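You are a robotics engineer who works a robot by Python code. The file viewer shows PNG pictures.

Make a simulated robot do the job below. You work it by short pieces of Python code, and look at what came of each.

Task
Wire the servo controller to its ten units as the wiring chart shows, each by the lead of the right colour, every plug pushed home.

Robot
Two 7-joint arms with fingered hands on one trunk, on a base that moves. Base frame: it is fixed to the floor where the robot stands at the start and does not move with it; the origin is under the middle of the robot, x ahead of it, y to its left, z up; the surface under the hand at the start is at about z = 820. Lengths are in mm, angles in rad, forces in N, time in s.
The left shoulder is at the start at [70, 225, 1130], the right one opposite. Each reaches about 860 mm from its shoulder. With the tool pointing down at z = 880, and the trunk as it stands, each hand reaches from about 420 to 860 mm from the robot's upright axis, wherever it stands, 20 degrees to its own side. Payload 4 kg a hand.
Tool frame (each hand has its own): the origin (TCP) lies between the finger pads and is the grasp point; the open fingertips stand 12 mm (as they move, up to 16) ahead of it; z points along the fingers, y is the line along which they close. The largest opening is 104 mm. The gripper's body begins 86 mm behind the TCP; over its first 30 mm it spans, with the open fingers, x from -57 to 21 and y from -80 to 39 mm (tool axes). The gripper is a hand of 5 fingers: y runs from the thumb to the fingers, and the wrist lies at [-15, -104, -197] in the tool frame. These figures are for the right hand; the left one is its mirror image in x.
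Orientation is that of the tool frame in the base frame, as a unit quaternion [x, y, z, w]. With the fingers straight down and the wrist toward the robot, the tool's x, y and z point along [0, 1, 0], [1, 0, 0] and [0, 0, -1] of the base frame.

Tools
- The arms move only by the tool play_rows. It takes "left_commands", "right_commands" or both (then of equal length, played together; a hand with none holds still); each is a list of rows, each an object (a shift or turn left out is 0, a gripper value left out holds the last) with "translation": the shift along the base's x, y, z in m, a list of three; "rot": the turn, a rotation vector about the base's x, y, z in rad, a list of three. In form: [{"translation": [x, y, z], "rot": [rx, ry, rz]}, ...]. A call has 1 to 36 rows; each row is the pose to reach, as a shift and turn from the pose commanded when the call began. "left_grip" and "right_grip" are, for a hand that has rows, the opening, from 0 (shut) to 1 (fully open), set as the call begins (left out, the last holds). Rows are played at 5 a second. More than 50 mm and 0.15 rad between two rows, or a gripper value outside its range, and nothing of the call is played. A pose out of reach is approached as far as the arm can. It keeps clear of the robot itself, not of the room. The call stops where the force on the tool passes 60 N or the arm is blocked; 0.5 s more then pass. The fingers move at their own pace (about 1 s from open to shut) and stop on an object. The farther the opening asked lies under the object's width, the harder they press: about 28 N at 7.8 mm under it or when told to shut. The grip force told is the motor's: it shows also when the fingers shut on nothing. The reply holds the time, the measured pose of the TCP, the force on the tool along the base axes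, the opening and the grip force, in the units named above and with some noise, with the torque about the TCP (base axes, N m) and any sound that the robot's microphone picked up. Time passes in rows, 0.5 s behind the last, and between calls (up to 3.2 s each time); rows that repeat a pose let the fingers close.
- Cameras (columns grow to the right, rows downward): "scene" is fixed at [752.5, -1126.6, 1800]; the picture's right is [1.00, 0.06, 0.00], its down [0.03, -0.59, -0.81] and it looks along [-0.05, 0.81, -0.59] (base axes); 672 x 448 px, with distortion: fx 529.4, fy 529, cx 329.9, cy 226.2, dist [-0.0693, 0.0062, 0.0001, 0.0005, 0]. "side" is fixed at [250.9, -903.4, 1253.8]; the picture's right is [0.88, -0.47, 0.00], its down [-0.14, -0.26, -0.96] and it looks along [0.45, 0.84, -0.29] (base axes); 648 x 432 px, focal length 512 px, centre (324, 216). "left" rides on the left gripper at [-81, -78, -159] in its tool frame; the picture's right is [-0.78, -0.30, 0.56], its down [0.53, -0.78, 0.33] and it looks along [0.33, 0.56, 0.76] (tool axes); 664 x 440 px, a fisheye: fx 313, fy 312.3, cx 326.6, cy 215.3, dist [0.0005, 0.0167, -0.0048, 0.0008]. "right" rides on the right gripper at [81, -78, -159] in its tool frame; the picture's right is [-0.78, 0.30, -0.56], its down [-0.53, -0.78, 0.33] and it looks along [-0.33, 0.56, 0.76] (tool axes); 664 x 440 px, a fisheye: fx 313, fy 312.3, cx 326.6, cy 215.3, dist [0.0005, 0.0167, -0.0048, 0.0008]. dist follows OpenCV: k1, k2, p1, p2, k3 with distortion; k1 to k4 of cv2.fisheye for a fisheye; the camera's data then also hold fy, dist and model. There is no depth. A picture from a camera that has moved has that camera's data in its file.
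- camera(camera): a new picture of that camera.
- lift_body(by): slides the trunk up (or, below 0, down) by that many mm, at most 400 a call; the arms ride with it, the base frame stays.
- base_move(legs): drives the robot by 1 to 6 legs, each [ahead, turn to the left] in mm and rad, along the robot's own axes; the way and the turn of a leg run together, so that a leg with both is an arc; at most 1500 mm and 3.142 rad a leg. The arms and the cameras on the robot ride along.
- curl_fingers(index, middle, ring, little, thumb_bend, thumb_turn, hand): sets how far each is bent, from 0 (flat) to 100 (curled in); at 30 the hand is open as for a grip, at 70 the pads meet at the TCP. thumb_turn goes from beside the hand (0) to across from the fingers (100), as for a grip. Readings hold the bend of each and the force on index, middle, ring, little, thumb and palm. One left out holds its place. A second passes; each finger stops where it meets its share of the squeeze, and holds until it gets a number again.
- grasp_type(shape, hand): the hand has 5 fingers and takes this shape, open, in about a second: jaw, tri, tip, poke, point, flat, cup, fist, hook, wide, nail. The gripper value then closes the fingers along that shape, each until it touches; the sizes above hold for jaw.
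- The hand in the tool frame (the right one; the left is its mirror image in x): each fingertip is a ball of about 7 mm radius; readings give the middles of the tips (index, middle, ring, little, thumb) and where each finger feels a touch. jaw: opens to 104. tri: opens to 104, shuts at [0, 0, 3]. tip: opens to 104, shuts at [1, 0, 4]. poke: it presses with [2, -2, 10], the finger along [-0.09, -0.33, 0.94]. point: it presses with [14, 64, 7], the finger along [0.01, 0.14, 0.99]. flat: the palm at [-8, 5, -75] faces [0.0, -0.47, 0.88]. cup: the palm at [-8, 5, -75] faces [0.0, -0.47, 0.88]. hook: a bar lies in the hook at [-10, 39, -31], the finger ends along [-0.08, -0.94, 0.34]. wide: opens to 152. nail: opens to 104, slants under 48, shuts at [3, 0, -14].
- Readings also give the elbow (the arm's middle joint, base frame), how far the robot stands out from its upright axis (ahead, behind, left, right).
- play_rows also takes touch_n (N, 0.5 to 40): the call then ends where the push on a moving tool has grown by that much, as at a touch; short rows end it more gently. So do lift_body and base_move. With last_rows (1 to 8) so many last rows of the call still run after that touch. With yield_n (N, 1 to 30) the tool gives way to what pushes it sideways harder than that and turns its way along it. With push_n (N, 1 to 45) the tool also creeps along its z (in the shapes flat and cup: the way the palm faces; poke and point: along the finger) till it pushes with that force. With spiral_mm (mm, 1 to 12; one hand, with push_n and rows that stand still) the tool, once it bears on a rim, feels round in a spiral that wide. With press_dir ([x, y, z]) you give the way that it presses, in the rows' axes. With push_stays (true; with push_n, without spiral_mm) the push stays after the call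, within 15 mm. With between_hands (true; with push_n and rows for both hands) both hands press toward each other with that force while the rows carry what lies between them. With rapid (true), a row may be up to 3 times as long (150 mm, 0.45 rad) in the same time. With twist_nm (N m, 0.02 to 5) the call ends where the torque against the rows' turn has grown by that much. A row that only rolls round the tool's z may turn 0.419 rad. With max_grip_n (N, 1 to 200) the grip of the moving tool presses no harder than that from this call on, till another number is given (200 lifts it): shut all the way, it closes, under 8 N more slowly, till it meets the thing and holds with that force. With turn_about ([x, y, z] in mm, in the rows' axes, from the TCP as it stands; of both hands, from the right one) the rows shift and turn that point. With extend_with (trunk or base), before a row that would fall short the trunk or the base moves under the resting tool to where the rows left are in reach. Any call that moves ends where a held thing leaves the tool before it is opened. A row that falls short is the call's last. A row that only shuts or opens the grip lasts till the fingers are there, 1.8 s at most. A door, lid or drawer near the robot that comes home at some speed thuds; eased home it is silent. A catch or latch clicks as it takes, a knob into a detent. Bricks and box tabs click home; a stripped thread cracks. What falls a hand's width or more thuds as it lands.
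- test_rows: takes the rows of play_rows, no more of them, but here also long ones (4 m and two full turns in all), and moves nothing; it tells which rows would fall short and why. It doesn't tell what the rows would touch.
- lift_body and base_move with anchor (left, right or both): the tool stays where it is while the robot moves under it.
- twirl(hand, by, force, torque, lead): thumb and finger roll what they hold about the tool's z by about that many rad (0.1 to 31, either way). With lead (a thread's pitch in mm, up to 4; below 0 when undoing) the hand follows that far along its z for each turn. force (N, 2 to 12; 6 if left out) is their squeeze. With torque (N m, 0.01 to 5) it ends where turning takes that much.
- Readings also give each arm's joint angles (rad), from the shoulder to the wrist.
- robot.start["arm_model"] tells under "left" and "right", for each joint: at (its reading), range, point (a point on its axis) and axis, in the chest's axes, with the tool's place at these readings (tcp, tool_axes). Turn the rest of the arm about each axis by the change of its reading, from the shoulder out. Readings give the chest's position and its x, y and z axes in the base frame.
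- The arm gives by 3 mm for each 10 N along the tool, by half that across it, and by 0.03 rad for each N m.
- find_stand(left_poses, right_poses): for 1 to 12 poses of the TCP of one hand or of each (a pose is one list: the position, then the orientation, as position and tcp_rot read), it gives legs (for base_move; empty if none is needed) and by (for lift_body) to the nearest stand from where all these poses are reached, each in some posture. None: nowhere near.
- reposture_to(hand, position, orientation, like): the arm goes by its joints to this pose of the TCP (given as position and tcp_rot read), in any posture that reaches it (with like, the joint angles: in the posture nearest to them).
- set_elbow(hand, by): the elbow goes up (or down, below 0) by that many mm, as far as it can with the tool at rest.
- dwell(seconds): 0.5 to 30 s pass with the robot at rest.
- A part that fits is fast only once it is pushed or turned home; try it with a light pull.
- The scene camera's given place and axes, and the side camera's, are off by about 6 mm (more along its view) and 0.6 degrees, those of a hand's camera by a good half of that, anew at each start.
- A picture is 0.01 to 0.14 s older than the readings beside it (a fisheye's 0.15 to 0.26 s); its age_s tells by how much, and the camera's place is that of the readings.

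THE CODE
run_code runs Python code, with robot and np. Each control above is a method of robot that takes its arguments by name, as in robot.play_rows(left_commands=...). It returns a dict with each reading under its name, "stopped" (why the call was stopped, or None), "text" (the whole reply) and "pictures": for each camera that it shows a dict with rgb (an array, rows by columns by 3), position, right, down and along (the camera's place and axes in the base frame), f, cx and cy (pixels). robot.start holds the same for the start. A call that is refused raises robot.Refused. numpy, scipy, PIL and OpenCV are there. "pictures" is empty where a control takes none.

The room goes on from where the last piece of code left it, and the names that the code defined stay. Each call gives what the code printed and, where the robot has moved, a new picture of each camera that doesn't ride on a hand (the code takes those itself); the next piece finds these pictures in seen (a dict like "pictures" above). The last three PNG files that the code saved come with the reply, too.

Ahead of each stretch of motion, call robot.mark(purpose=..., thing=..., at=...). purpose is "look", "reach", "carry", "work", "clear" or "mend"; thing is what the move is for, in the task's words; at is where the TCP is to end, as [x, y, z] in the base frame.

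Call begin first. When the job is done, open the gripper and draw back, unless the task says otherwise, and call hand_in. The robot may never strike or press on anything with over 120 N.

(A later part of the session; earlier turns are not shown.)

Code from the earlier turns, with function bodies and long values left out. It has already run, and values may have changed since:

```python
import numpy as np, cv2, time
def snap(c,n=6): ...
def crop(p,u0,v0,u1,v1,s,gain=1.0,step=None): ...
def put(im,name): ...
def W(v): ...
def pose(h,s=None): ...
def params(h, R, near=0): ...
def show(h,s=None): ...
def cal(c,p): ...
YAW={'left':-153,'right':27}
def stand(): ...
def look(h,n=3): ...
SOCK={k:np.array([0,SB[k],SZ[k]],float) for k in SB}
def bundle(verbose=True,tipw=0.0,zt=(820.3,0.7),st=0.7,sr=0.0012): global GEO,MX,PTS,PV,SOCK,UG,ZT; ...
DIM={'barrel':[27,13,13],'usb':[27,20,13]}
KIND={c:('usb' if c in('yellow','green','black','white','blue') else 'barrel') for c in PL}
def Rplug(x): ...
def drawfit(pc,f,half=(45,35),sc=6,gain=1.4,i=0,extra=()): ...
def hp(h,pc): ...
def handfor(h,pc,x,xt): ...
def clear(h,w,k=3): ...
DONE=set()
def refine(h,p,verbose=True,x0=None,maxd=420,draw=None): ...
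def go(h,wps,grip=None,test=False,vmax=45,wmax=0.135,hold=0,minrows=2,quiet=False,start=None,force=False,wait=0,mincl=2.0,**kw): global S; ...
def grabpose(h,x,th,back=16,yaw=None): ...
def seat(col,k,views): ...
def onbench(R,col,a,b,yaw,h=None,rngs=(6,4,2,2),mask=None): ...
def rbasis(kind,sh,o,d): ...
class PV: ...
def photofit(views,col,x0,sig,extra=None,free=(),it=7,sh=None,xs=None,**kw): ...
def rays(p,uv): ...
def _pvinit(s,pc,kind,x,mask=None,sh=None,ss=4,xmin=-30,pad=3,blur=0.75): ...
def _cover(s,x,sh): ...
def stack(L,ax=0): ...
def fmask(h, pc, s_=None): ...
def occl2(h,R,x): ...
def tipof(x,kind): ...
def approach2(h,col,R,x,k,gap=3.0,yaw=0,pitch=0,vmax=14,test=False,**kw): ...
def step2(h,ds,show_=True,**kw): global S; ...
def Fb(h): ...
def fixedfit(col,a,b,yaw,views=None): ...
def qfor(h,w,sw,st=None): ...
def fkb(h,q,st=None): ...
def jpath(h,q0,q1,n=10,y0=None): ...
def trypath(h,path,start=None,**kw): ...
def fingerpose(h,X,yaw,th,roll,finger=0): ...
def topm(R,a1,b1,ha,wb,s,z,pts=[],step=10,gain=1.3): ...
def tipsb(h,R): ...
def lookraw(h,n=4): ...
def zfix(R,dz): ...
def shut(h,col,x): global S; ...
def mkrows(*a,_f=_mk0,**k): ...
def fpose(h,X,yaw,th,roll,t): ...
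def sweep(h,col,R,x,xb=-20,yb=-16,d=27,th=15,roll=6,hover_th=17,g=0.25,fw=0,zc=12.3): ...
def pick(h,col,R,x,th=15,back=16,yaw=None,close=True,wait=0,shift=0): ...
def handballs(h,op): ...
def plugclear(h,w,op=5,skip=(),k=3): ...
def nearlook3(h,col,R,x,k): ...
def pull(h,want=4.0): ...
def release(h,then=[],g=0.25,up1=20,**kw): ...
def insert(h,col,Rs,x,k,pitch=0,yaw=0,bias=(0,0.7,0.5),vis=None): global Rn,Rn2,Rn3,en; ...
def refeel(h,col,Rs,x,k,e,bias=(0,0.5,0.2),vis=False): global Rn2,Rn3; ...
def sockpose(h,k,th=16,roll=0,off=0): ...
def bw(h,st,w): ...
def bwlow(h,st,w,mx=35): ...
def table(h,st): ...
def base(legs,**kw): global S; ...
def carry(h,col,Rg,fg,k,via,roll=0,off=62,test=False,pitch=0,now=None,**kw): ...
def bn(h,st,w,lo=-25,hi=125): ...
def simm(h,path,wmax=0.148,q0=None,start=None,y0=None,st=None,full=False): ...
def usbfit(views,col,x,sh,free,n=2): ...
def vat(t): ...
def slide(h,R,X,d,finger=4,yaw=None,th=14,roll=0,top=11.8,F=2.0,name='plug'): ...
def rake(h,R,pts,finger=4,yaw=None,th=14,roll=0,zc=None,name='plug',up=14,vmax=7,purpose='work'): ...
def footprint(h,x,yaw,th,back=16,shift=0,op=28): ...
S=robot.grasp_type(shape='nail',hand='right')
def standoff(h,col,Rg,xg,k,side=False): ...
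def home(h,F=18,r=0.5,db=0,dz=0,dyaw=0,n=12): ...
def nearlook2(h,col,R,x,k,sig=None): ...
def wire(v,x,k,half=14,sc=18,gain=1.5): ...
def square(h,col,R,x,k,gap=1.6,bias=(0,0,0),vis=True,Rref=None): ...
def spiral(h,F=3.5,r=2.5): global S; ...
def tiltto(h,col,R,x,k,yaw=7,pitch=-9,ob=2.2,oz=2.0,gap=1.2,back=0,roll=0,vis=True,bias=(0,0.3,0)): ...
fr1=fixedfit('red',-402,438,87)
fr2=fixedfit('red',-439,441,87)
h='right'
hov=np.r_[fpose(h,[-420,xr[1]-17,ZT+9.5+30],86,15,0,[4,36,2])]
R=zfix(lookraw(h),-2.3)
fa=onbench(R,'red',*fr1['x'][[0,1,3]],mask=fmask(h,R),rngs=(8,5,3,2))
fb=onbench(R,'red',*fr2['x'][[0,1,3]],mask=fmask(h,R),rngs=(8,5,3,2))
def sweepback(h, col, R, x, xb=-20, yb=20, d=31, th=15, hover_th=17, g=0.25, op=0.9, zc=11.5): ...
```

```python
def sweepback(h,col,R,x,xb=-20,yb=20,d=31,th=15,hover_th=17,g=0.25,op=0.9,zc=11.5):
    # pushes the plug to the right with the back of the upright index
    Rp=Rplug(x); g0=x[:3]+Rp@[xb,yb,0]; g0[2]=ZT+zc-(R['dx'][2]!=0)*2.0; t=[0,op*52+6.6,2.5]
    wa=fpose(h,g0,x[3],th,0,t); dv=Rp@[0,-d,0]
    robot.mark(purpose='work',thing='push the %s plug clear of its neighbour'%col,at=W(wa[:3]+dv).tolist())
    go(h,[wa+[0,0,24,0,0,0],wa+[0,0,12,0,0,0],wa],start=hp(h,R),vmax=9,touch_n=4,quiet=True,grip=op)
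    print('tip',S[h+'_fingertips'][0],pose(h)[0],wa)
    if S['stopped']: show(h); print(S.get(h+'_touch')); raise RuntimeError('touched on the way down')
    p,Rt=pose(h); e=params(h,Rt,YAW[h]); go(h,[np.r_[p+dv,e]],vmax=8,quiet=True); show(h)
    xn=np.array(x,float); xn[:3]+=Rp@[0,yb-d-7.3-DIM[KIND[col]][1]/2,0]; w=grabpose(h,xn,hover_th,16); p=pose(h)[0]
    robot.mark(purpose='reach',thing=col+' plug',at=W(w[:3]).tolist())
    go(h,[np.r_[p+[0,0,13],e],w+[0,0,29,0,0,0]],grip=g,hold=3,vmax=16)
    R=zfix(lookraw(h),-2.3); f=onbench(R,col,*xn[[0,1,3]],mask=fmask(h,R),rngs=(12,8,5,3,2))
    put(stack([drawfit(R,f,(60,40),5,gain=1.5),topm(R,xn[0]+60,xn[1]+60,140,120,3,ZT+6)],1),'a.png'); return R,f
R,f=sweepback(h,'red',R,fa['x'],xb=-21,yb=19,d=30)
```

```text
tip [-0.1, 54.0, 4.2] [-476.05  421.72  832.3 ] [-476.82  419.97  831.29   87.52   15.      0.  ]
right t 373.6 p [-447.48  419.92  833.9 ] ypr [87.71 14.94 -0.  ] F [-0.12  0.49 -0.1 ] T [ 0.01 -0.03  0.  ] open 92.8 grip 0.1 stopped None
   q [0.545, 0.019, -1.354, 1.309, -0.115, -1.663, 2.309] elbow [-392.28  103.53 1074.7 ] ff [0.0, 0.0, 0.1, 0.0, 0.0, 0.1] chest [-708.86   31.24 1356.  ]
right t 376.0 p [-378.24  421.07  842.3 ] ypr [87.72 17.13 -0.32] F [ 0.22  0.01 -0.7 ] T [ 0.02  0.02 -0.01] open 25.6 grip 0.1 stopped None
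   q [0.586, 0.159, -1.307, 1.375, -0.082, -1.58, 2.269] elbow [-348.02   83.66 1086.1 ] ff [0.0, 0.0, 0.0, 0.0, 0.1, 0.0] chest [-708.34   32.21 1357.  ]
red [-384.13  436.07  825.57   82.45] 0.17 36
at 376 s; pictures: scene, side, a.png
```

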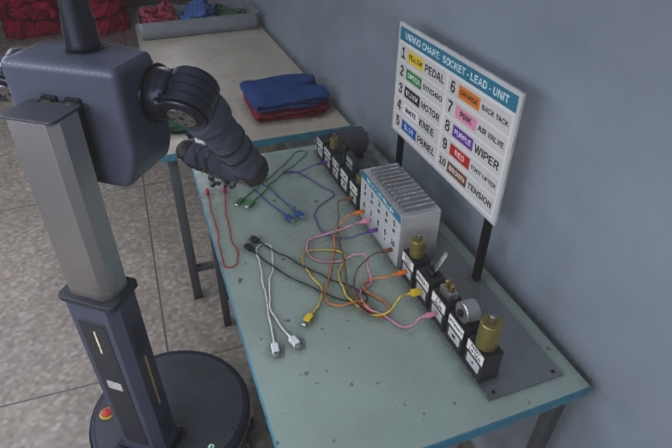

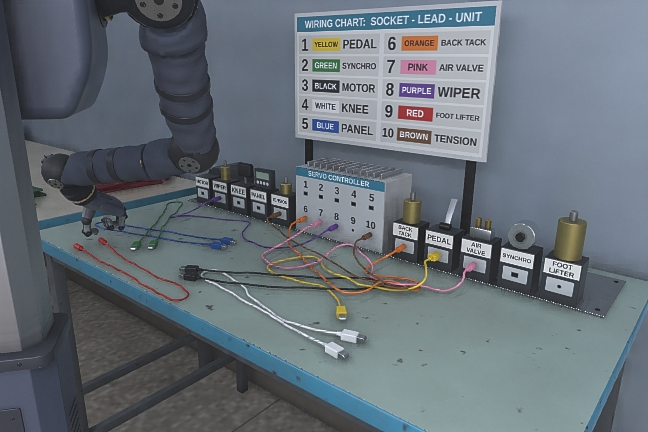

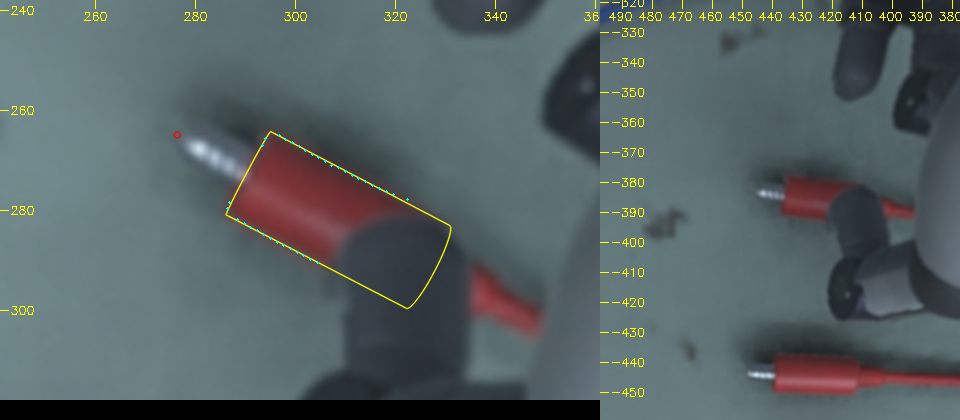

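```python
for th in (15,17,20,23):
    for ro in (8,11,14):
        w=sockpose(h,'9',th,ro); print(th,ro,clear(h,w,2),plugclear(h,w,5,k=2),plugclear(h,w,16,k=2),bn(h,stand(),w))
```

```text
15 8 [(8.4, 'thIP', 'ctrl'), (10.1, 'tipT', 'ctrl')] [(4.1, 'tIP', '8'), (8.7, 'iDIP', '10')] [(-0.4, 'tIP', '8'), (3.2, 'iDIP', '10')] 0.51
15 11 [(8.4, 'thIP', 'ctrl'), (10.1, 'tipT', 'ctrl')] [(5.2, 'tIP', '8'), (7.2, 'iPIP', '10')] [(1.1, 'tIP', '8'), (2.8, 'iDIP', '10')] 0.51
15 14 [(8.4, 'thIP', 'ctrl'), (10.1, 'tipT', 'ctrl')] [(5.0, 'iPIP', '10'), (6.4, 'tIP', '8')] [(2.7, 'iDIP', '10'), (2.8, 'tIP', '8')] 0.51
17 8 [(8.5, 'thIP', 'ctrl'), (10.2, 'tipT', 'ctrl')] [(4.1, 'tIP', '8'), (8.7, 'iDIP', '10')] [(-0.4, 'tIP', '8'), (3.2, 'iDIP', '10')] 0.51
17 11 [(8.5, 'thIP', 'ctrl'), (10.2, 'tipT', 'ctrl')] [(5.2, 'tIP', '8'), (7.0, 'iPIP', '10')] [(1.1, 'tIP', '8'), (2.8, 'iDIP', '10')] 0.51
17 14 [(8.5, 'thIP', 'ctrl'), (10.2, 'tipT', 'ctrl')] [(4.9, 'iPIP', '10'), (6.4, 'tIP', '8')] [(2.7, 'iDIP', '10'), (2.7, 'tIP', '8')] 0.51
20 8 [(8.7, 'thIP', 'ctrl'), (10.3, 'tipT', 'ctrl')] [(4.1, 'tIP', '8'), (8.7, 'iDIP', '10')] [(-0.4, 'tIP', '8'), (3.2, 'iDIP', '10')] 0.53
20 11 [(8.7, 'thIP', 'ctrl'), (10.3, 'tipT', 'ctrl')] [(5.2, 'tIP', '8'), (6.7, 'iPIP', '10')] [(1.1, 'tIP', '8'), (2.8, 'iDIP', '10')] 0.53
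20 14 [(8.7, 'thIP', 'ctrl'), (10.3, 'tipT', 'ctrl')] [(4.6, 'iPIP', '10'), (6.4, 'tIP', '8')] [(2.6, 'iPIP', '10'), (2.7, 'tIP', '8')] 0.53
23 8 [(8.8, 'thIP', 'ctrl'), (10.4, 'tipT', 'ctrl')] [(4.1, 'tIP', '8'), (8.5, 'iPIP', '10')] [(-0.5, 'tIP', '8'), (3.2, 'iDIP', '10')] 0.55
23 11 [(8.8, 'thIP', 'ctrl'), (10.4, 'tipT', 'ctrl')] [(5.1, 'tIP', '8'), (6.4, 'iPIP', '10')] [(1.0, 'tIP', '8'), (2.9, 'iDIP', '10')] 0.55
23 14 [(8.8, 'thIP', 'ctrl'), (10.4, 'tipT', 'ctrl')] [(4.3, 'iPIP', '10'), (6.3, 'tIP', '8')] [(2.2, 'iPIP', '10'), (2.7, 'tIP', '8')] 0.55
at 376 s; pictures: none, as the robot has not moved
```

```python
Rg,fg=pick(h,'red',R,f['x'],th=17,back=17,shift=-2.5)
sk=SOCK['9']
w=handfor(h,Rg,fg['x'],[sk[0]-62,sk[1],sk[2],0,0,11]); print(w)
via=[[-340,370,935,75,17,0],[-230,130,975,35,17,0],[-125,-30,915,5,17,8]]
o=simm(h,[np.r_[pose(h)[0]+[0,0,14],params(h,pose(h)[1],YAW[h])]]+via+[w],full=True)
```

```text
grab [-382.52  420.09  813.93   82.45   17.      0.  ] [(334.6, 'idxPIP', 'WIPER'), (335.3, 'idxPIP', 'KNEE')]
   >> stopped in row 9 (right hand): the force on the tool changed by as much as was asked; the commanded pose now lies on the row's line, as far along as the tool got
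   at [-379.22  420.29  813.6 ] tips [3.8, 19.6, -13.4] [2.0, -21.1, -15.2] [None, None, None, None, [-2.7, -24.3, -6.9]]
right t 381.6 p [-378.75  421.39  813.3 ] ypr [82.48 17.25  0.12] F [ 0.34 -0.47  2.5 ] T [-0.01  0.01  0.02] open 5.8 grip 28.5 stopped None
   q [0.555, 0.089, -1.283, 1.227, -0.115, -1.539, 2.344] elbow [-370.88   89.45 1079.2 ] ff [24.8, 0.0, 0.0, 0.1, 24.3, 0.0] chest [-708.44   31.71 1357.  ]
   tips [4.2, 8.7, -13.9] [3.4, -11.5, -16.3] [[4.4, 3.8, -12.8], None, None, None, [2.4, -7.5, -13.6]]
held [-381.38  434.26  825.57   83.35   -0.     -0.  ] 0.34 23 dz -2.4 pinch in plug [-14.84  -0.35   2.  ]
[-81.15 -53.05 849.79  -0.9   17.08  11.07]
18 margins [0.82 0.51 1.29 0.3  2.31 0.   0.  ] min|q6| 1.54 max q2 1.12 err 142 end [-0.27  1.   -0.21  1.68  0.52 -1.54  2.94] clr (51.0, 'cam', 'fins')
    [ 0.56  0.11 -1.27  1.3  -0.1  -1.59  2.32] 0 1081
    [ 0.59  0.28 -1.16  1.72 -0.03 -1.93  2.28] 0 1093
    [ 0.44  0.49 -0.99  2.03 -0.01 -2.01  2.42] 92 1092
    [ 0.36  0.81 -0.9   2.21  0.29 -2.01  2.81] 129 1138
    [ 0.02  1.12 -0.58  2.16  0.54 -1.96  3.  ] 19 1204
    [-0.33  1.06 -0.17  1.84  0.55 -1.64  2.98] 0 1195
at 382 s; pictures: scene, side, a.png
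```

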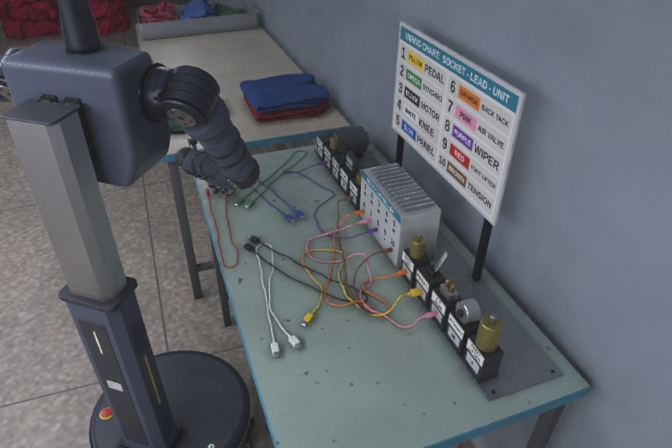

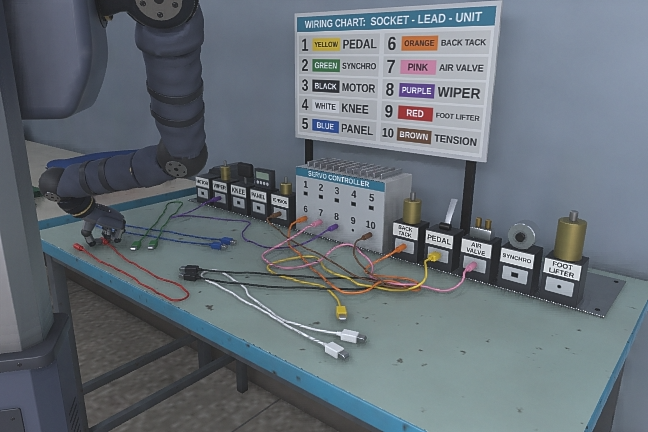

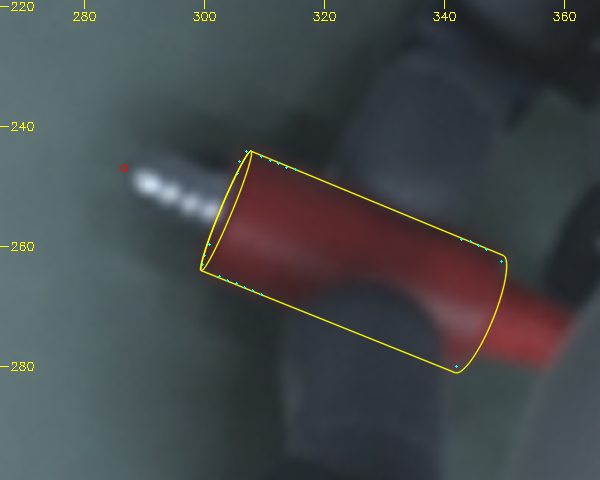

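```python
w0=np.r_[pose(h)[0]+[0,0,14],params(h,pose(h)[1],YAW[h])]
for via in ([[-335,385,915,78,24,0],[-200,150,955,45,30,0],[-120,-25,905,10,22,8]],[[-335,385,915,80,24,-8],[-200,150,955,55,30,-10],[-120,-25,905,15,22,4]],[[-330,390,905,80,24,8],[-190,160,945,45,30,15],[-120,-25,905,10,22,12]]):
    o=simm(h,[w0]+via+[w]); go(h,[w0]+via+[w],test=True)
```

```text
18 margins [0.8  0.51 1.29 0.33 2.36 0.07 0.  ] min|q6| 1.55 max q2 1.09 err 9 end [-0.28  0.99 -0.19  1.68  0.51 -1.55  2.93] clr (51.0, 'cam', 'fins')
18 every row is in reach
right fingertips at the last pose, as now bent (base frame): [[789.0, 55.0, 860.0], [764.0, 49.0, 900.0], [748.0, 44.0, 903.0], [735.0, 40.0, 904.0], [780.0, 73.0, 866.0]] [(534, 0.45), (506, 0.42), (471, 0.4), (440, 0.37), (414, 0.37), (391, 0.37), (371, 0.36), (354, 0.36), (342, 0.36), (334, 0.34), (331, 0.33), (334, 0.33), (342, 0.33), (357, 0.3), (380, 0.32), (415, 0.34), (443, 0.38), (457, 0.4)]
clearance ((51.0, 'cam', 'fins'), 17)
19 margins [0.85 0.51 1.28 0.34 2.32 0.07 0.  ] min|q6| 1.52 max q2 1.18 err 14 end [-0.26  1.03 -0.25  1.68  0.55 -1.52  2.97] clr (51.0, 'cam', 'fins')
19 every row is in reach
right fingertips at the last pose, as now bent (base frame): [[789.0, 55.0, 860.0], [764.0, 49.0, 900.0], [748.0, 44.0, 903.0], [735.0, 40.0, 904.0], [780.0, 73.0, 866.0]] [(533, 0.45), (508, 0.41), (477, 0.39), (446, 0.39), (418, 0.39), (393, 0.41), (372, 0.44), (355, 0.42), (342, 0.37), (335, 0.35), (333, 0.34), (336, 0.35), (343, 0.37), (354, 0.38), (371, 0.35), (394, 0.34), (424, 0.36), (446, 0.38), (457, 0.4)]
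clearance ((51.0, 'cam', 'fins'), 18)
17 margins [0.7  0.51 1.29 0.33 2.37 0.35 0.  ] min|q6| 1.55 max q2 1.14 err 12 end [-0.28  0.97 -0.17  1.68  0.49 -1.55  2.92] clr (51.0, 'cam', 'fins')
18 every row is in reach
right fingertips at the last pose, as now bent (base frame): [[789.0, 55.0, 860.0], [764.0, 49.0, 900.0], [748.0, 44.0, 903.0], [735.0, 40.0, 904.0], [780.0, 73.0, 866.0]] [(534, 0.45), (504, 0.45), (466, 0.45), (435, 0.45), (410, 0.44), (388, 0.43), (369, 0.42), (353, 0.41), (341, 0.37), (333, 0.34), (330, 0.33), (331, 0.33), (339, 0.36), (353, 0.35), (376, 0.32), (413, 0.35), (442, 0.37), (457, 0.4)]
clearance ((51.0, 'cam', 'fins'), 17)
at 382 s; pictures: scene, side
```

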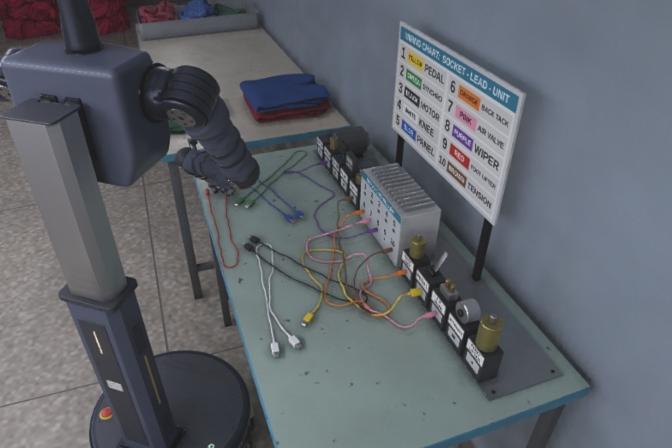

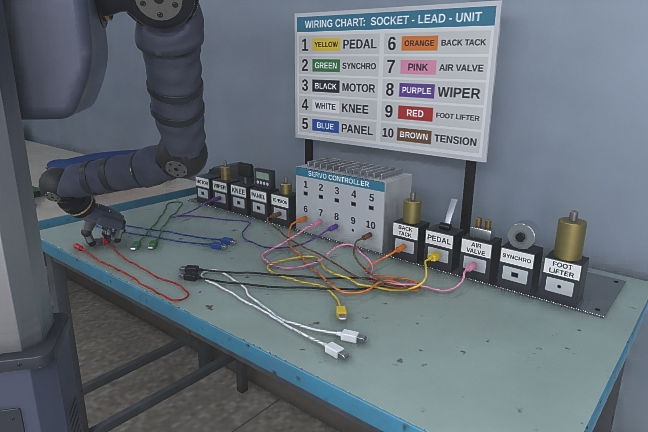

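```python
via=[[-320,375,945,78,28,8],[-180,170,1015,45,38,15],[-120,-20,935,10,25,12]]
o=simm(h,[w0]+via+[w])
Rs,fs=carry(h,'red',Rg,fg,'9',via,roll=11,off=62,wmax=0.145)
```

```text
19 margins [0.67 0.51 1.29 0.19 2.41 0.25 0.  ] min|q6| 1.57 max q2 1.14 err 8 end [-0.29  0.93 -0.12  1.68  0.46 -1.57  2.88] clr (51.0, 'cam', 'fins')
20 every row is in reach [-81.15 -53.05 849.79  -0.9   17.08  11.07] home [(7.2, 'thIP', 'ctrl'), (9.2, 'tipT', 'ctrl'), (13.0, 'idxPIP', 'ctrl')]
right t 385.8 p [-77.85 -50.2  848.1 ] ypr [-1.07 16.89 11.26] F [-0.44 -0.79  0.4 ] T [0.01 0.04 0.02] open 4.9 grip 27.8 stopped None
   q [-0.272, 0.67, 0.119, 1.665, 0.211, -1.669, 2.615] elbow [-351.12 -209.62 1102.9 ] ff [24.2, 0.0, 0.0, 0.0, 24.0, 0.0] chest [-708.18   31.82 1357.1 ]
swivel 55
refine n 140 ['2', '3', '4', '5', '9', 'BACK', 'ctrl'] [ 2.46  1.13 -1.91] [-0.22 -0.08 -0.2 ] sd [0.13 0.17 0.13] med 0.24 bias [ 0.04 -0.15]
rigid [-62.   -50.19 861.97  -0.35  -0.12  10.96] 
edge  [-61.21 -50.03 861.88  -0.97   0.09  10.96] 
photo [-61.3  -49.97 862.23  -0.64   2.53  10.96] sd [0.08 0.1  0.31 0.29 0.74 0.  ] 2.48 1290 pinch in plug [-16.03  -0.2    1.44] was [-14.84  -0.35   2.  ] sock [ -5.13 -53.92 863.43]
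   tips [2.9, 8.2, -13.7] [3.0, -11.7, -14.8] [[3.3, 3.9, -12.5], None, None, None, [1.9, -7.5, -13.6]]
at 386 s; pictures: scene, side, b.png
```

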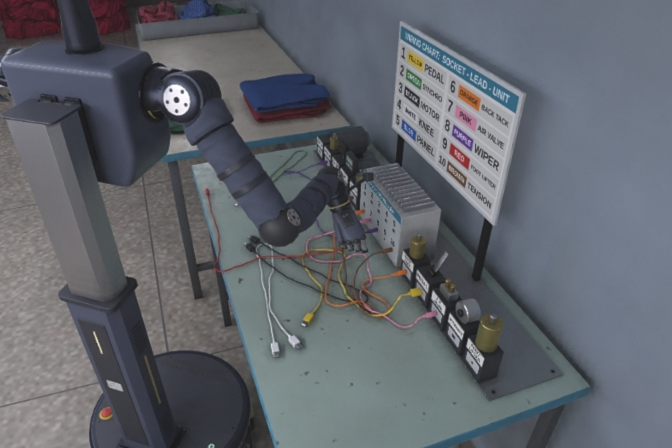

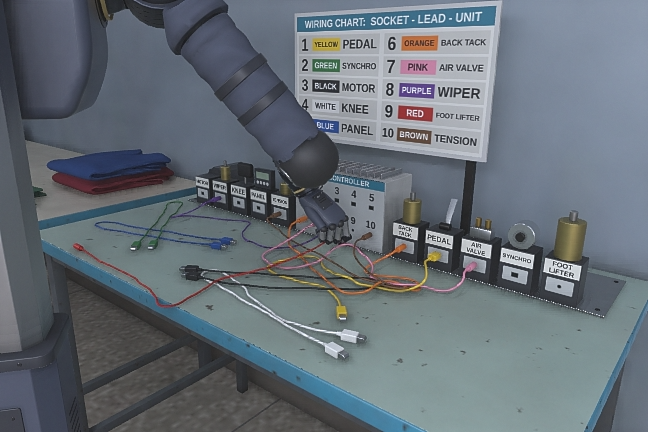

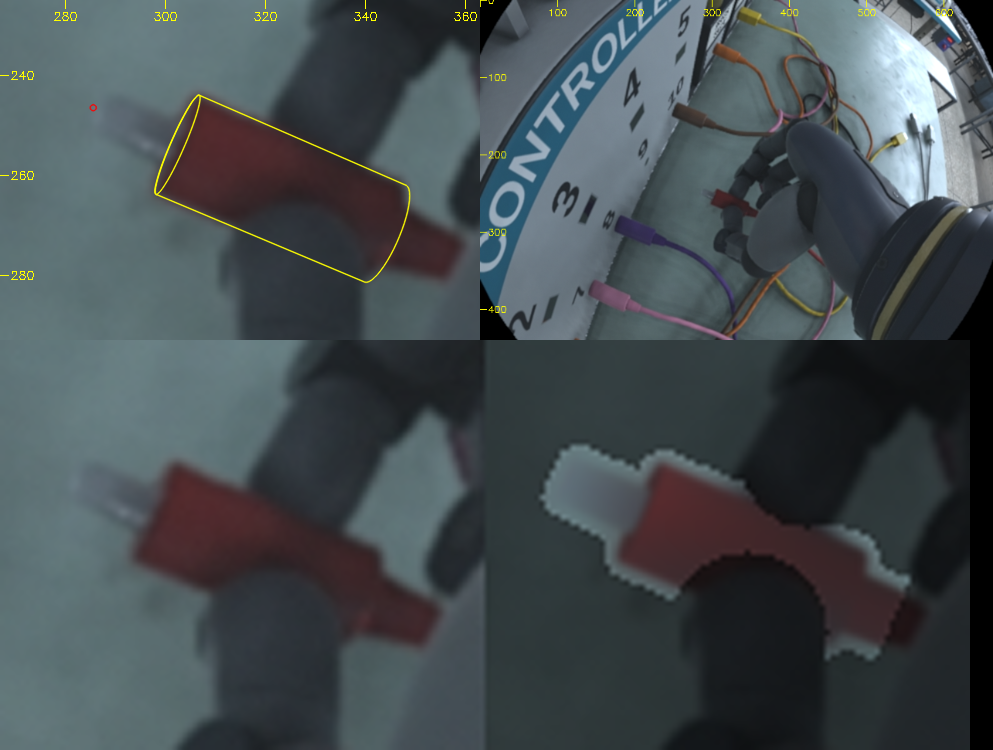

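```python
ok=insert(h,'red',Rs,fs['x'],'9',pitch=1.5,bias=(0,0.7,0.5)); print(ok)
```

```text
to [-32.81 -52.65 850.05  -0.83  15.91  11.01] home clearance [(7.9, 'thIP', 'ctrl'), (9.9, 'tipT', 'ctrl')] [(4.7, 'tIP', '8'), (6.9, 'iPIP', '10')]
{'BACKl': -1.4}
right t 387.6 p [-34.98 -54.91 850.8 ] ypr [-0.73 16.07 11.12] F [0.13 0.05 0.3 ] T [-0.   -0.01 -0.01] open 4.9 grip 28.1 stopped None
   q [-0.173, 0.712, 0.122, 1.517, 0.244, -1.625, 2.519] elbow [-326.86 -196.99 1109.3 ] ff [24.2, 0.0, 0.0, 0.0, 24.0, 0.0] chest [-708.14   31.91 1357.1 ]
near [ 1.44  0.28 -2.22] [-0.11 -0.12 -0.01] sd [0.17 0.08 0.14] {'c4l': -0.02, 'c4r': -0.0, 'c5l': 0.07, 'c5r': 0.0, 'c6r': -0.06, 'ctf': 0.1} table 12 0.47
rigid [-18.33 -55.72 863.92   0.02   1.69  10.89] tip-socket [-3.5  -1.79  0.78]
right t 389.7 p [-31.4  -52.09 851.2 ] ypr [-0.73 16.07 11.12] F [-1.08  0.02 -1.8 ] T [0.01 0.01 0.01] open 4.9 grip 27.7 stopped stopped in row 8 (right hand): the force on the tool changed by as much as was asked; the commanded pose now lies on the row's line, as far along as the tool got
   q [-0.152, 0.714, 0.115, 1.494, 0.243, -1.62, 2.512] elbow [-322.68 -189.43 1107.1 ] ff [25.1, 0.0, 0.0, 0.0, 24.7, 0.0] chest [-708.05   31.87 1356.8 ]
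   tips [2.9, 8.2, -13.7] [3.0, -11.7, -14.8] [[4.4, 4.0, -12.5], None, None, None, [4.4, -8.2, -12.5]]
   >> stopped in row 8 (right hand): the force on the tool changed by as much as was asked; the commanded pose now lies on the row's line, as far along as the tool got
near [ 1.54 -0.31 -2.2 ] [-0.13 -0.08 -0.06] sd [0.18 0.07 0.11] {'c4l': -0.04, 'c4r': -0.04, 'c5l': 0.03, 'c5r': 0.06, 'c6l': -0.03, 'c6r': 0.05, 'ctf': 0.09} table 14 0.59
rigid [-12.85 -53.5  863.32   0.05   1.74  10.9 ] tip-socket [1.98 0.43 0.19]
dF [-0.84 -0.29 -1.57]
right t 392.6 p [-19.71 -54.   850.8 ] ypr [-0.9  15.78 10.96] F [-17.09   0.95   2.6 ] T [-0.   -0.18 -0.17] open 5.2 grip 27.4 stopped None
   q [-0.112, 0.719, 0.105, 1.436, 0.244, -1.606, 2.487] elbow [-315.39 -185.57 1110.7 ] ff [29.1, 0.1, 0.1, 0.0, 27.3, 0.1] chest [-711.13   30.25 1356.6 ]
   tips [2.9, 8.2, -13.7] [0.1, -12.4, -16.2] [[3.2, 5.3, -11.8], None, None, None, [2.2, -7.2, -14.4]]
   >> heard: snap
near [ 1.67  0.61 -3.09] [-0.13 -0.08 -0.03] sd [0.18 0.08 0.09] {'c3l': 0.35, 'c3r': -0.12, 'c4l': 0.01, 'c4r': -0.1, 'c5l': 0.03, 'c5r': 0.01, 'c6l': -0.03, 'c6r': 0.01, 'ctf': 0.03} table 6 0.63
rigid [ -3.93 -53.88 863.32  -0.06   1.47  10.78] tip-socket [10.9   0.03  0.14]
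right t 394.6 p [-23.62 -53.22 850.9 ] ypr [-0.64 16.05 10.99] F [4.67 0.52 0.2 ] T [-0.02  0.07  0.  ] open 4.9 grip 27.6 stopped None
   q [-0.134, 0.714, 0.119, 1.47, 0.239, -1.613, 2.496] elbow [-320.2 -188.2 1109. ] ff [27.4, 0.0, 0.0, 0.0, 25.6, 0.1] chest [-707.52   30.56 1357.1 ]
   tips [2.9, 8.2, -13.7] [1.8, -11.8, -14.2] [[3.8, 4.6, -12.1], None, None, None, [3.4, -8.0, -12.7]]
pull: force -17.5 -> 3.8 moved [-3.9   0.79  0.1 ]
True
at 395 s; pictures: scene, side
```

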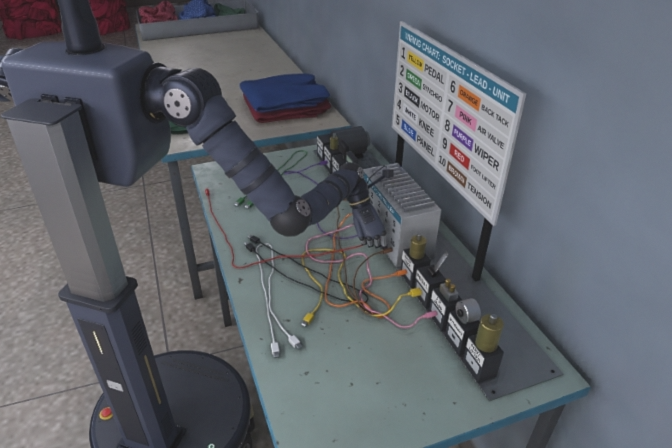

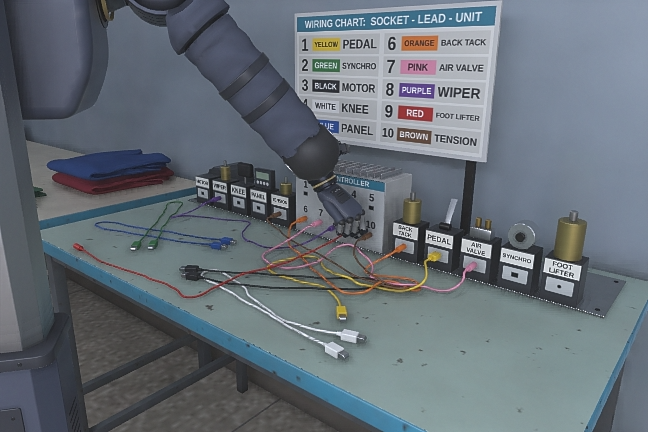

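```python
DONE.add('9')
robot.mark(purpose='clear',thing='red plug in socket 9',at=W([-130,0,930]).tolist())
release(h,then=[[-130,0,935,10,20,8]],g=0.155,hold=1)
P=look(h,4); R1=refine(h,P); R1['h']=h; R1['S']=P['S']
f=seat('red','9',[R1]); put(stack([drawfit(R1,f,(48,34),7,gain=1.6),crop(R1,0,0,664,440,1,1.3,100)],1),'a.png')
sc_=cal('scene',snap('scene',8)); sd_=cal('side',snap('side',8)); fr2=fixedfit('red',-439,441,87)
st=stand()
for z in (1357,1330,1310,1290,1270):
    s_=st[:3]+(z,); print(z,bn(h,s_,grabpose(h,fr2['x'],17)),bn(h,s_,sockpose(h,'FOOT',17)),bn(h,s_,sockpose(h,'FOOT',22)),bn(h,s_,sockpose(h,'SYNCHRO',22)),bn(h,s_,sockpose(h,'5',22)),bn(h,s_,[-180,170,1015,45,38,15]))
```

```text
right t 397.7 p [-133.09    2.9   932.  ] ypr [ 9.81 19.78  7.97] F [-0.25 -0.33 -0.1 ] T [0.01 0.01 0.01] open 16.7 grip 0.0 stopped None
   q [-0.3, 0.695, 0.044, 2.056, 0.131, -1.946, 2.604] elbow [-351.51 -218.47 1110.3 ] ff [0.0, 0.0, 0.1, 0.1, 0.1, 0.0] chest [-708.99   29.66 1356.9 ]
refine n 284 ['1', '2', '3', '4', '5', 'BACK', 'PEDAL', 'TENSION', 'ctrl'] [ 2.31 -0.02 -0.43] [-0.01  0.22 -0.03] sd [0.21 0.23 0.13] med 0.19 bias [ 0.19 -0.1 ]
seat red 9 gap 0.87 [-0.05 -0.06  0.  ] 38 0.2
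red [-439.37  441.21  825.57   86.62] 0.3 24
1357 0.42 -0.05 0.04 0.8 0.49 0.2
1330 0.38 0.18 0.28 0.9 0.46 0.15
1310 0.35 0.34 0.44 0.89 0.45 0.12
1290 0.33 0.49 0.59 0.84 0.44 0.09
1270 0.28 0.63 0.74 0.75 0.38 0.06
at 398 s; pictures: scene, side, a.png
```

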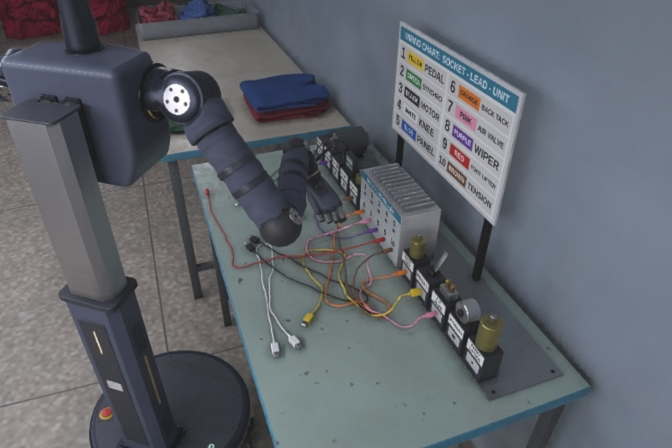

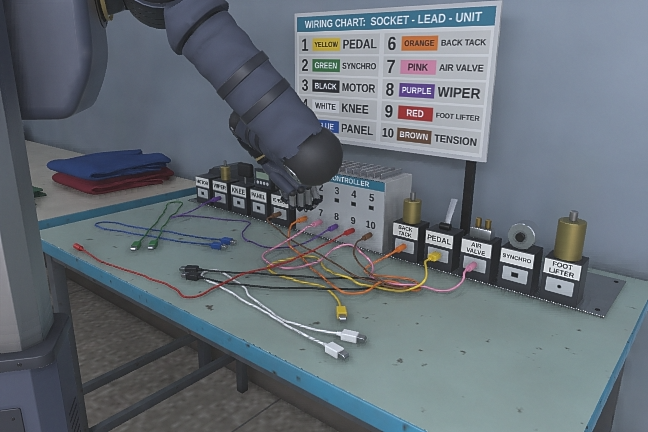

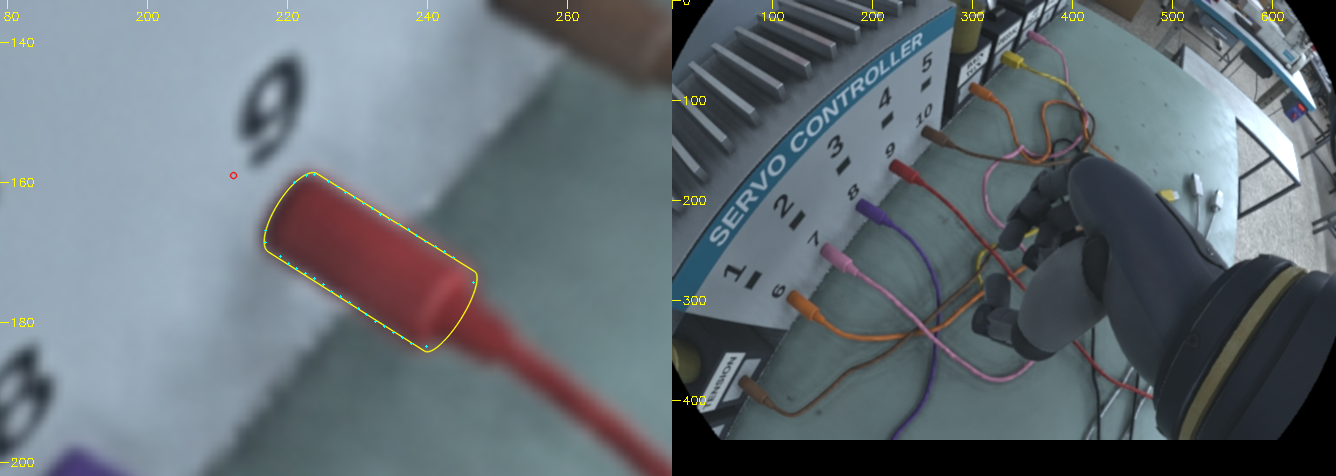

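```python
def lift(by,**kw):
    global S
    S=robot.lift_body(by=by,**kw); show('right')
    for l in S['text'].split('\n'):
        if 'heard' in l or 'stopped' in l: print('   >>',l)
x2=fb['x'].copy(); w=grabpose(h,x2,17,17)
path=[[-230,190,955,45,24,5],w+[0,0,30+45,0,0,0]]
o=simm(h,path)
robot.mark(purpose='reach',thing='red plug',at=W(w[:3]).tolist())
go(h,path,grip=0.25,wmax=0.145)
lift(-45)
R=zfix(lookraw(h),-2.3); f=onbench(R,'red',*x2[[0,1,3]],mask=fmask(h,R),rngs=(8,5,3,2))
put(stack([drawfit(R,f,(60,40),5,gain=1.5),topm(R,x2[0]+60,x2[1]+60,140,120,3,ZT+6)],1),'a.png')
```

```text
14 margins [0.89 0.41 1.42 0.37 2.57 0.   0.41] min|q6| 1.75 max q2 0.69 err 0 end [ 0.45  0.01 -1.14  1.48 -0.29 -1.75  2.11] clr (125.1, 'idxPIP', 'ctrl')
right t 401.1 p [-440.9   424.95  888.9 ] ypr [87.79 17.06  0.18] F [-0.08  1.34  0.6 ] T [ 0.03 -0.03  0.  ] open 25.7 grip 0.1 stopped None
   q [0.445, 0.017, -1.143, 1.496, -0.288, -1.751, 2.112] elbow [-405.46   81.42 1063.2 ] ff [0.1, 0.1, 0.0, 0.0, 0.1, 0.1] chest [-709.15   30.06 1357.3 ]
right t 402.3 p [-441.41  424.52  845.3 ] ypr [87.81 17.    0.27] F [-0.69 -0.36 -0.1 ] T [ 0.02 -0.02 -0.02] open 25.7 grip 0.1 stopped None
   q [0.45, 0.019, -1.148, 1.496, -0.283, -1.754, 2.115] elbow [-405.92   80.85 1020.9 ] ff [0.0, 0.0, 0.0, 0.1, 0.0, 0.0] chest [-709.     31.95 1312.8 ]
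red [-441.48  439.34  825.57   86.7 ] 0.1 41
at 402 s; pictures: scene, side, a.png
```

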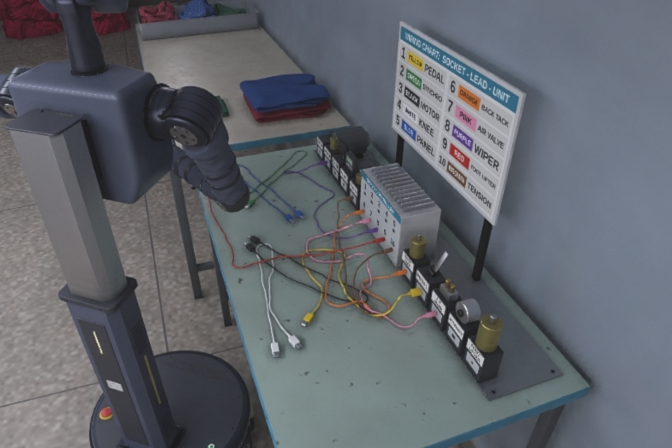

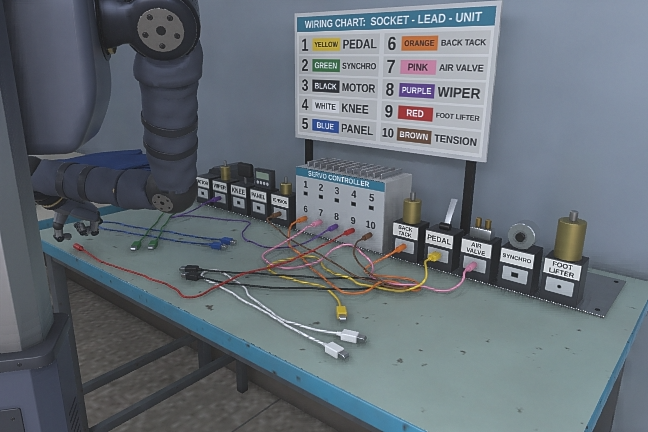

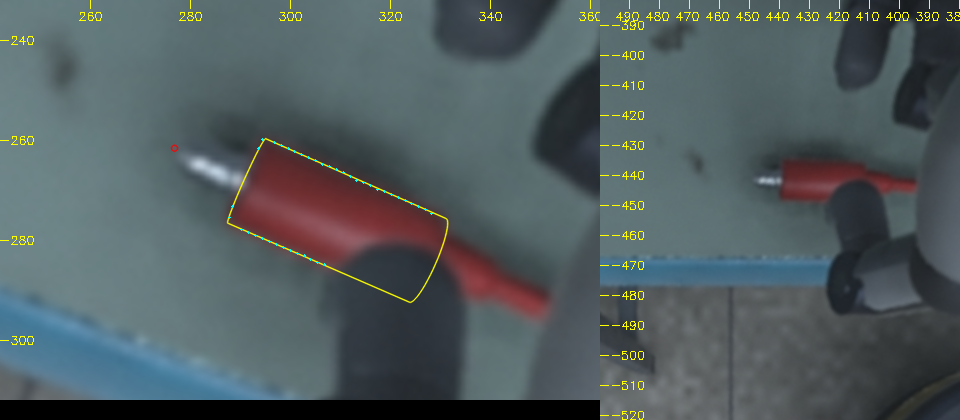

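```python
Rg,fg=pick(h,'red',R,f['x'],th=20,back=17.5,shift=-2.0)
sk=SOCK['FOOT']
w=handfor(h,Rg,fg['x'],[sk[0]-58,sk[1],sk[2],0,0,0]); print(w,clear(h,w+[57,0,0,0,0,0]))
w0=np.r_[pose(h)[0]+[0,0,14],params(h,pose(h)[1],YAW[h])]
via=[[-365,390,935,80,30,8],[-190,170,1005,45,42,18],[-150,-170,1010,5,36,10],[-115,-470,915,0,24,0]]
o=simm(h,[w0]+via+[w],full=True); go(h,[w0]+via+[w],test=True)
```

```text
grab [-439.17  423.82  814.02   86.7    20.      0.  ] [(390.6, 'idxPIP', 'WIPER'), (391.5, 'idxPIP', 'KNEE')]
   >> stopped in row 10 (right hand): the force on the tool changed by as much as was asked; the commanded pose now lies on the row's line, as far along as the tool got
   at [-439.39  423.12  813.8 ] tips [1.6, 21.0, -12.7] [2.2, -20.6, -14.9] [None, None, None, None, [-1.6, -22.9, -7.2]]
right t 407.2 p [-439.44  423.79  813.2 ] ypr [86.9  19.64 -0.14] F [-0.48  1.18  2.6 ] T [0.02 0.01 0.  ] open 5.9 grip 27.8 stopped None
   q [0.41, 0.021, -1.159, 1.415, -0.335, -1.646, 2.194] elbow [-408.81   73.28 1012.3 ] ff [28.8, 0.0, 0.0, 0.1, 26.8, 0.0] chest [-709.18   32.03 1312.8 ]
   tips [4.0, 8.4, -13.9] [3.5, -11.4, -15.8] [[3.2, 5.6, -12.6], None, None, None, [2.7, -7.8, -13.3]]
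held [-441.26  437.93  825.57   88.59    0.     -0.  ] 0.26 24 dz -1.5 pinch in plug [-17.21   0.06   2.  ]
[ -78.59 -526.99  844.07   -1.63   19.77   -0.12] [(9.7, 'thIP', 'FOOT'), (11.1, 'tipT', 'FOOT'), (11.9, 'thIP', 'SYNCHRO')]
29 margins [0.   0.43 1.42 0.   2.41 0.14 0.3 ] min|q6| 0.84 max q2 0.76 err 22 end [-0.93  0.69  0.91  1.03  0.45 -0.84  1.91] clr (66.1, 'thIP', 'FOOT')
    [ 0.42  0.03 -1.15  1.47 -0.33 -1.69  2.17] 0 1014
    [ 0.4   0.24 -0.95  1.91 -0.22 -1.79  2.16] 0 1018
    [ 0.25  0.47 -0.67  2.19 -0.13 -1.81  2.29] 0 1027
    [-0.01  0.67 -0.33  2.38 -0.04 -1.81  2.48] 0 1050
    [-0.41  0.76  0.04  2.51 -0.01 -1.86  2.66] 0 1085
    [-0.79  0.66  0.48  2.51  0.06 -1.84  2.69] 20 1121
    [-1.07  0.48  0.88  2.43  0.23 -1.62  2.54] 0 1165
    [-1.15  0.37  1.06  2.15  0.31 -1.34  2.27] 2 1181
    [-1.14  0.43  1.07  1.71  0.36 -1.1   2.08] 0 1183
    [-0.97  0.65  0.94  1.13  0.44 -0.87  1.93] 0 1160
29 right hand would fall short: row 14, 15, 16, 17, 18, 19, 20, 21 (row 14: joint 4 at its end (1 is at the shoulder); short by 47.0 mm and 0.105 rad; another posture of the arm reaches the last pose; with extend_with the robot looks for a place from which the rows are in reach)
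right fingertips at the last pose, as now bent (base frame): [[974.0, -378.0, 857.0], [946.0, -378.0, 895.0], [928.0, -382.0, 895.0], [916.0, -385.0, 896.0], [966.0, -360.0, 858.0]] [(501, 0.36), (472, 0.32), (436, 0.3), (403, 0.32), (375, 0.31), (350, 0.3), (328, 0.3), (308, 0.25), (292, 0.19), (277, 0.14), (262, 0.09), (248, 0.04), (237, 0.0), (230, -0.02), (227, -0.03), (228, -0.03), (233, -0.01), (244, 0.03), (260, 0.08), (282, 0.16), (310, 0.25), (340, 0.37), (374, 0.49), (411, 0.64), (451, 0.69), (493, 0.78), (535, 0.72), (562, 0.78), (576, 0.79)]
clearance ((66.1, 'thIP', 'FOOT'), 28)
at 407 s; pictures: scene, side, a.png
```

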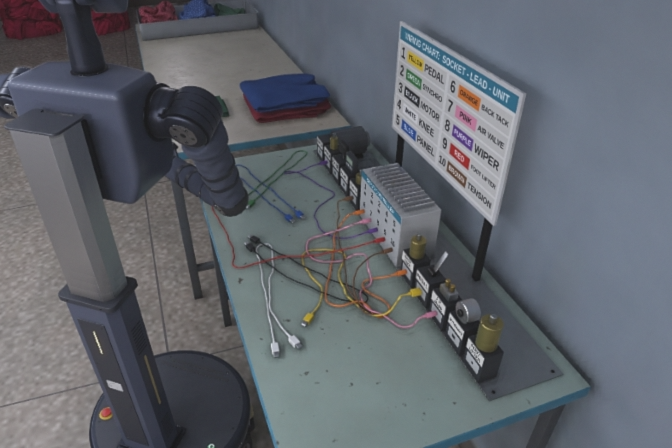

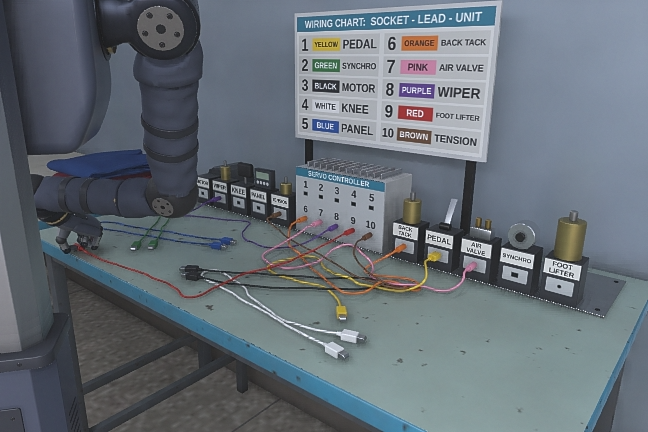

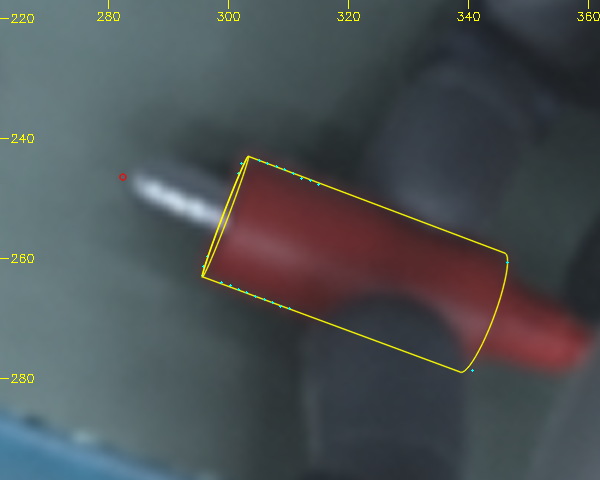

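```python
for via in ([[-355,390,930,80,26,8],[-170,170,990,52,34,15],[-130,-140,965,22,24,10],[-110,-460,905,2,21,0]],
            [[-355,390,930,80,26,8],[-165,170,990,58,34,15],[-130,-140,975,35,26,12],[-110,-460,910,8,21,2]],
            [[-355,390,930,80,26,8],[-165,170,980,58,32,20],[-125,-140,960,30,22,22],[-110,-460,910,8,21,6]]):
    o=simm(h,[w0]+via+[w]); go(h,[w0]+via+[w],test=True)
```

```text
29 margins [0.   0.43 1.42 0.1  2.41 0.18 0.59] min|q6| 0.84 max q2 0.84 err 0 end [-0.93  0.69  0.9   1.03  0.45 -0.84  1.91] clr (66.1, 'thIP', 'FOOT')
29 every row is in reach
right fingertips at the last pose, as now bent (base frame): [[974.0, -378.0, 857.0], [946.0, -378.0, 895.0], [928.0, -382.0, 895.0], [916.0, -385.0, 896.0], [966.0, -360.0, 858.0]] [(501, 0.36), (474, 0.32), (442, 0.29), (414, 0.29), (390, 0.27), (368, 0.27), (349, 0.29), (332, 0.29), (317, 0.28), (304, 0.23), (291, 0.19), (279, 0.15), (271, 0.12), (267, 0.1), (267, 0.1), (272, 0.12), (280, 0.15), (292, 0.19), (308, 0.25), (326, 0.31), (346, 0.39), (369, 0.47), (395, 0.58), (425, 0.64), (458, 0.71), (496, 0.8), (536, 0.73), (563, 0.78), (576, 0.79)]
clearance ((66.1, 'thIP', 'FOOT'), 28)
29 margins [0.   0.43 1.42 0.1  2.34 0.18 0.66] min|q6| 0.87 max q2 0.91 err 3 end [-0.86  0.65  0.98  1.03  0.39 -0.87  1.83] clr (66.1, 'thIP', 'FOOT')
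29 every row is in reach
right fingertips at the last pose, as now bent (base frame): [[974.0, -378.0, 857.0], [946.0, -378.0, 895.0], [928.0, -382.0, 895.0], [916.0, -385.0, 896.0], [966.0, -360.0, 858.0]] [(501, 0.36), (474, 0.32), (442, 0.29), (413, 0.29), (389, 0.28), (368, 0.27), (348, 0.3), (332, 0.32), (318, 0.28), (305, 0.24), (293, 0.19), (280, 0.15), (271, 0.12), (266, 0.1), (266, 0.1), (271, 0.12), (280, 0.15), (293, 0.19), (309, 0.25), (329, 0.32), (350, 0.4), (375, 0.49), (401, 0.6), (430, 0.64), (463, 0.71), (499, 0.8), (537, 0.75), (563, 0.78), (576, 0.79)]
clearance ((66.1, 'thIP', 'FOOT'), 28)
29 margins [0.02 0.43 1.42 0.17 2.13 0.19 0.73] min|q6| 0.87 max q2 0.86 err 0 end [-0.85  0.64  1.    1.03  0.38 -0.87  1.81] clr (66.1, 'thIP', 'FOOT')
29 every row is in reach
right fingertips at the last pose, as now bent (base frame): [[974.0, -378.0, 857.0], [946.0, -378.0, 895.0], [928.0, -382.0, 895.0], [916.0, -385.0, 896.0], [966.0, -360.0, 858.0]] [(501, 0.36), (474, 0.32), (442, 0.29), (414, 0.29), (390, 0.28), (369, 0.28), (351, 0.32), (336, 0.35), (324, 0.31), (314, 0.27), (304, 0.23), (293, 0.2), (288, 0.18), (287, 0.17), (290, 0.18), (298, 0.21), (310, 0.25), (325, 0.31), (341, 0.37), (359, 0.44), (379, 0.51), (399, 0.59), (422, 0.64), (446, 0.66), (473, 0.71), (504, 0.8), (539, 0.88), (563, 0.78), (576, 0.79)]
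clearance ((66.1, 'thIP', 'FOOT'), 28)
at 407 s; pictures: scene, side
```

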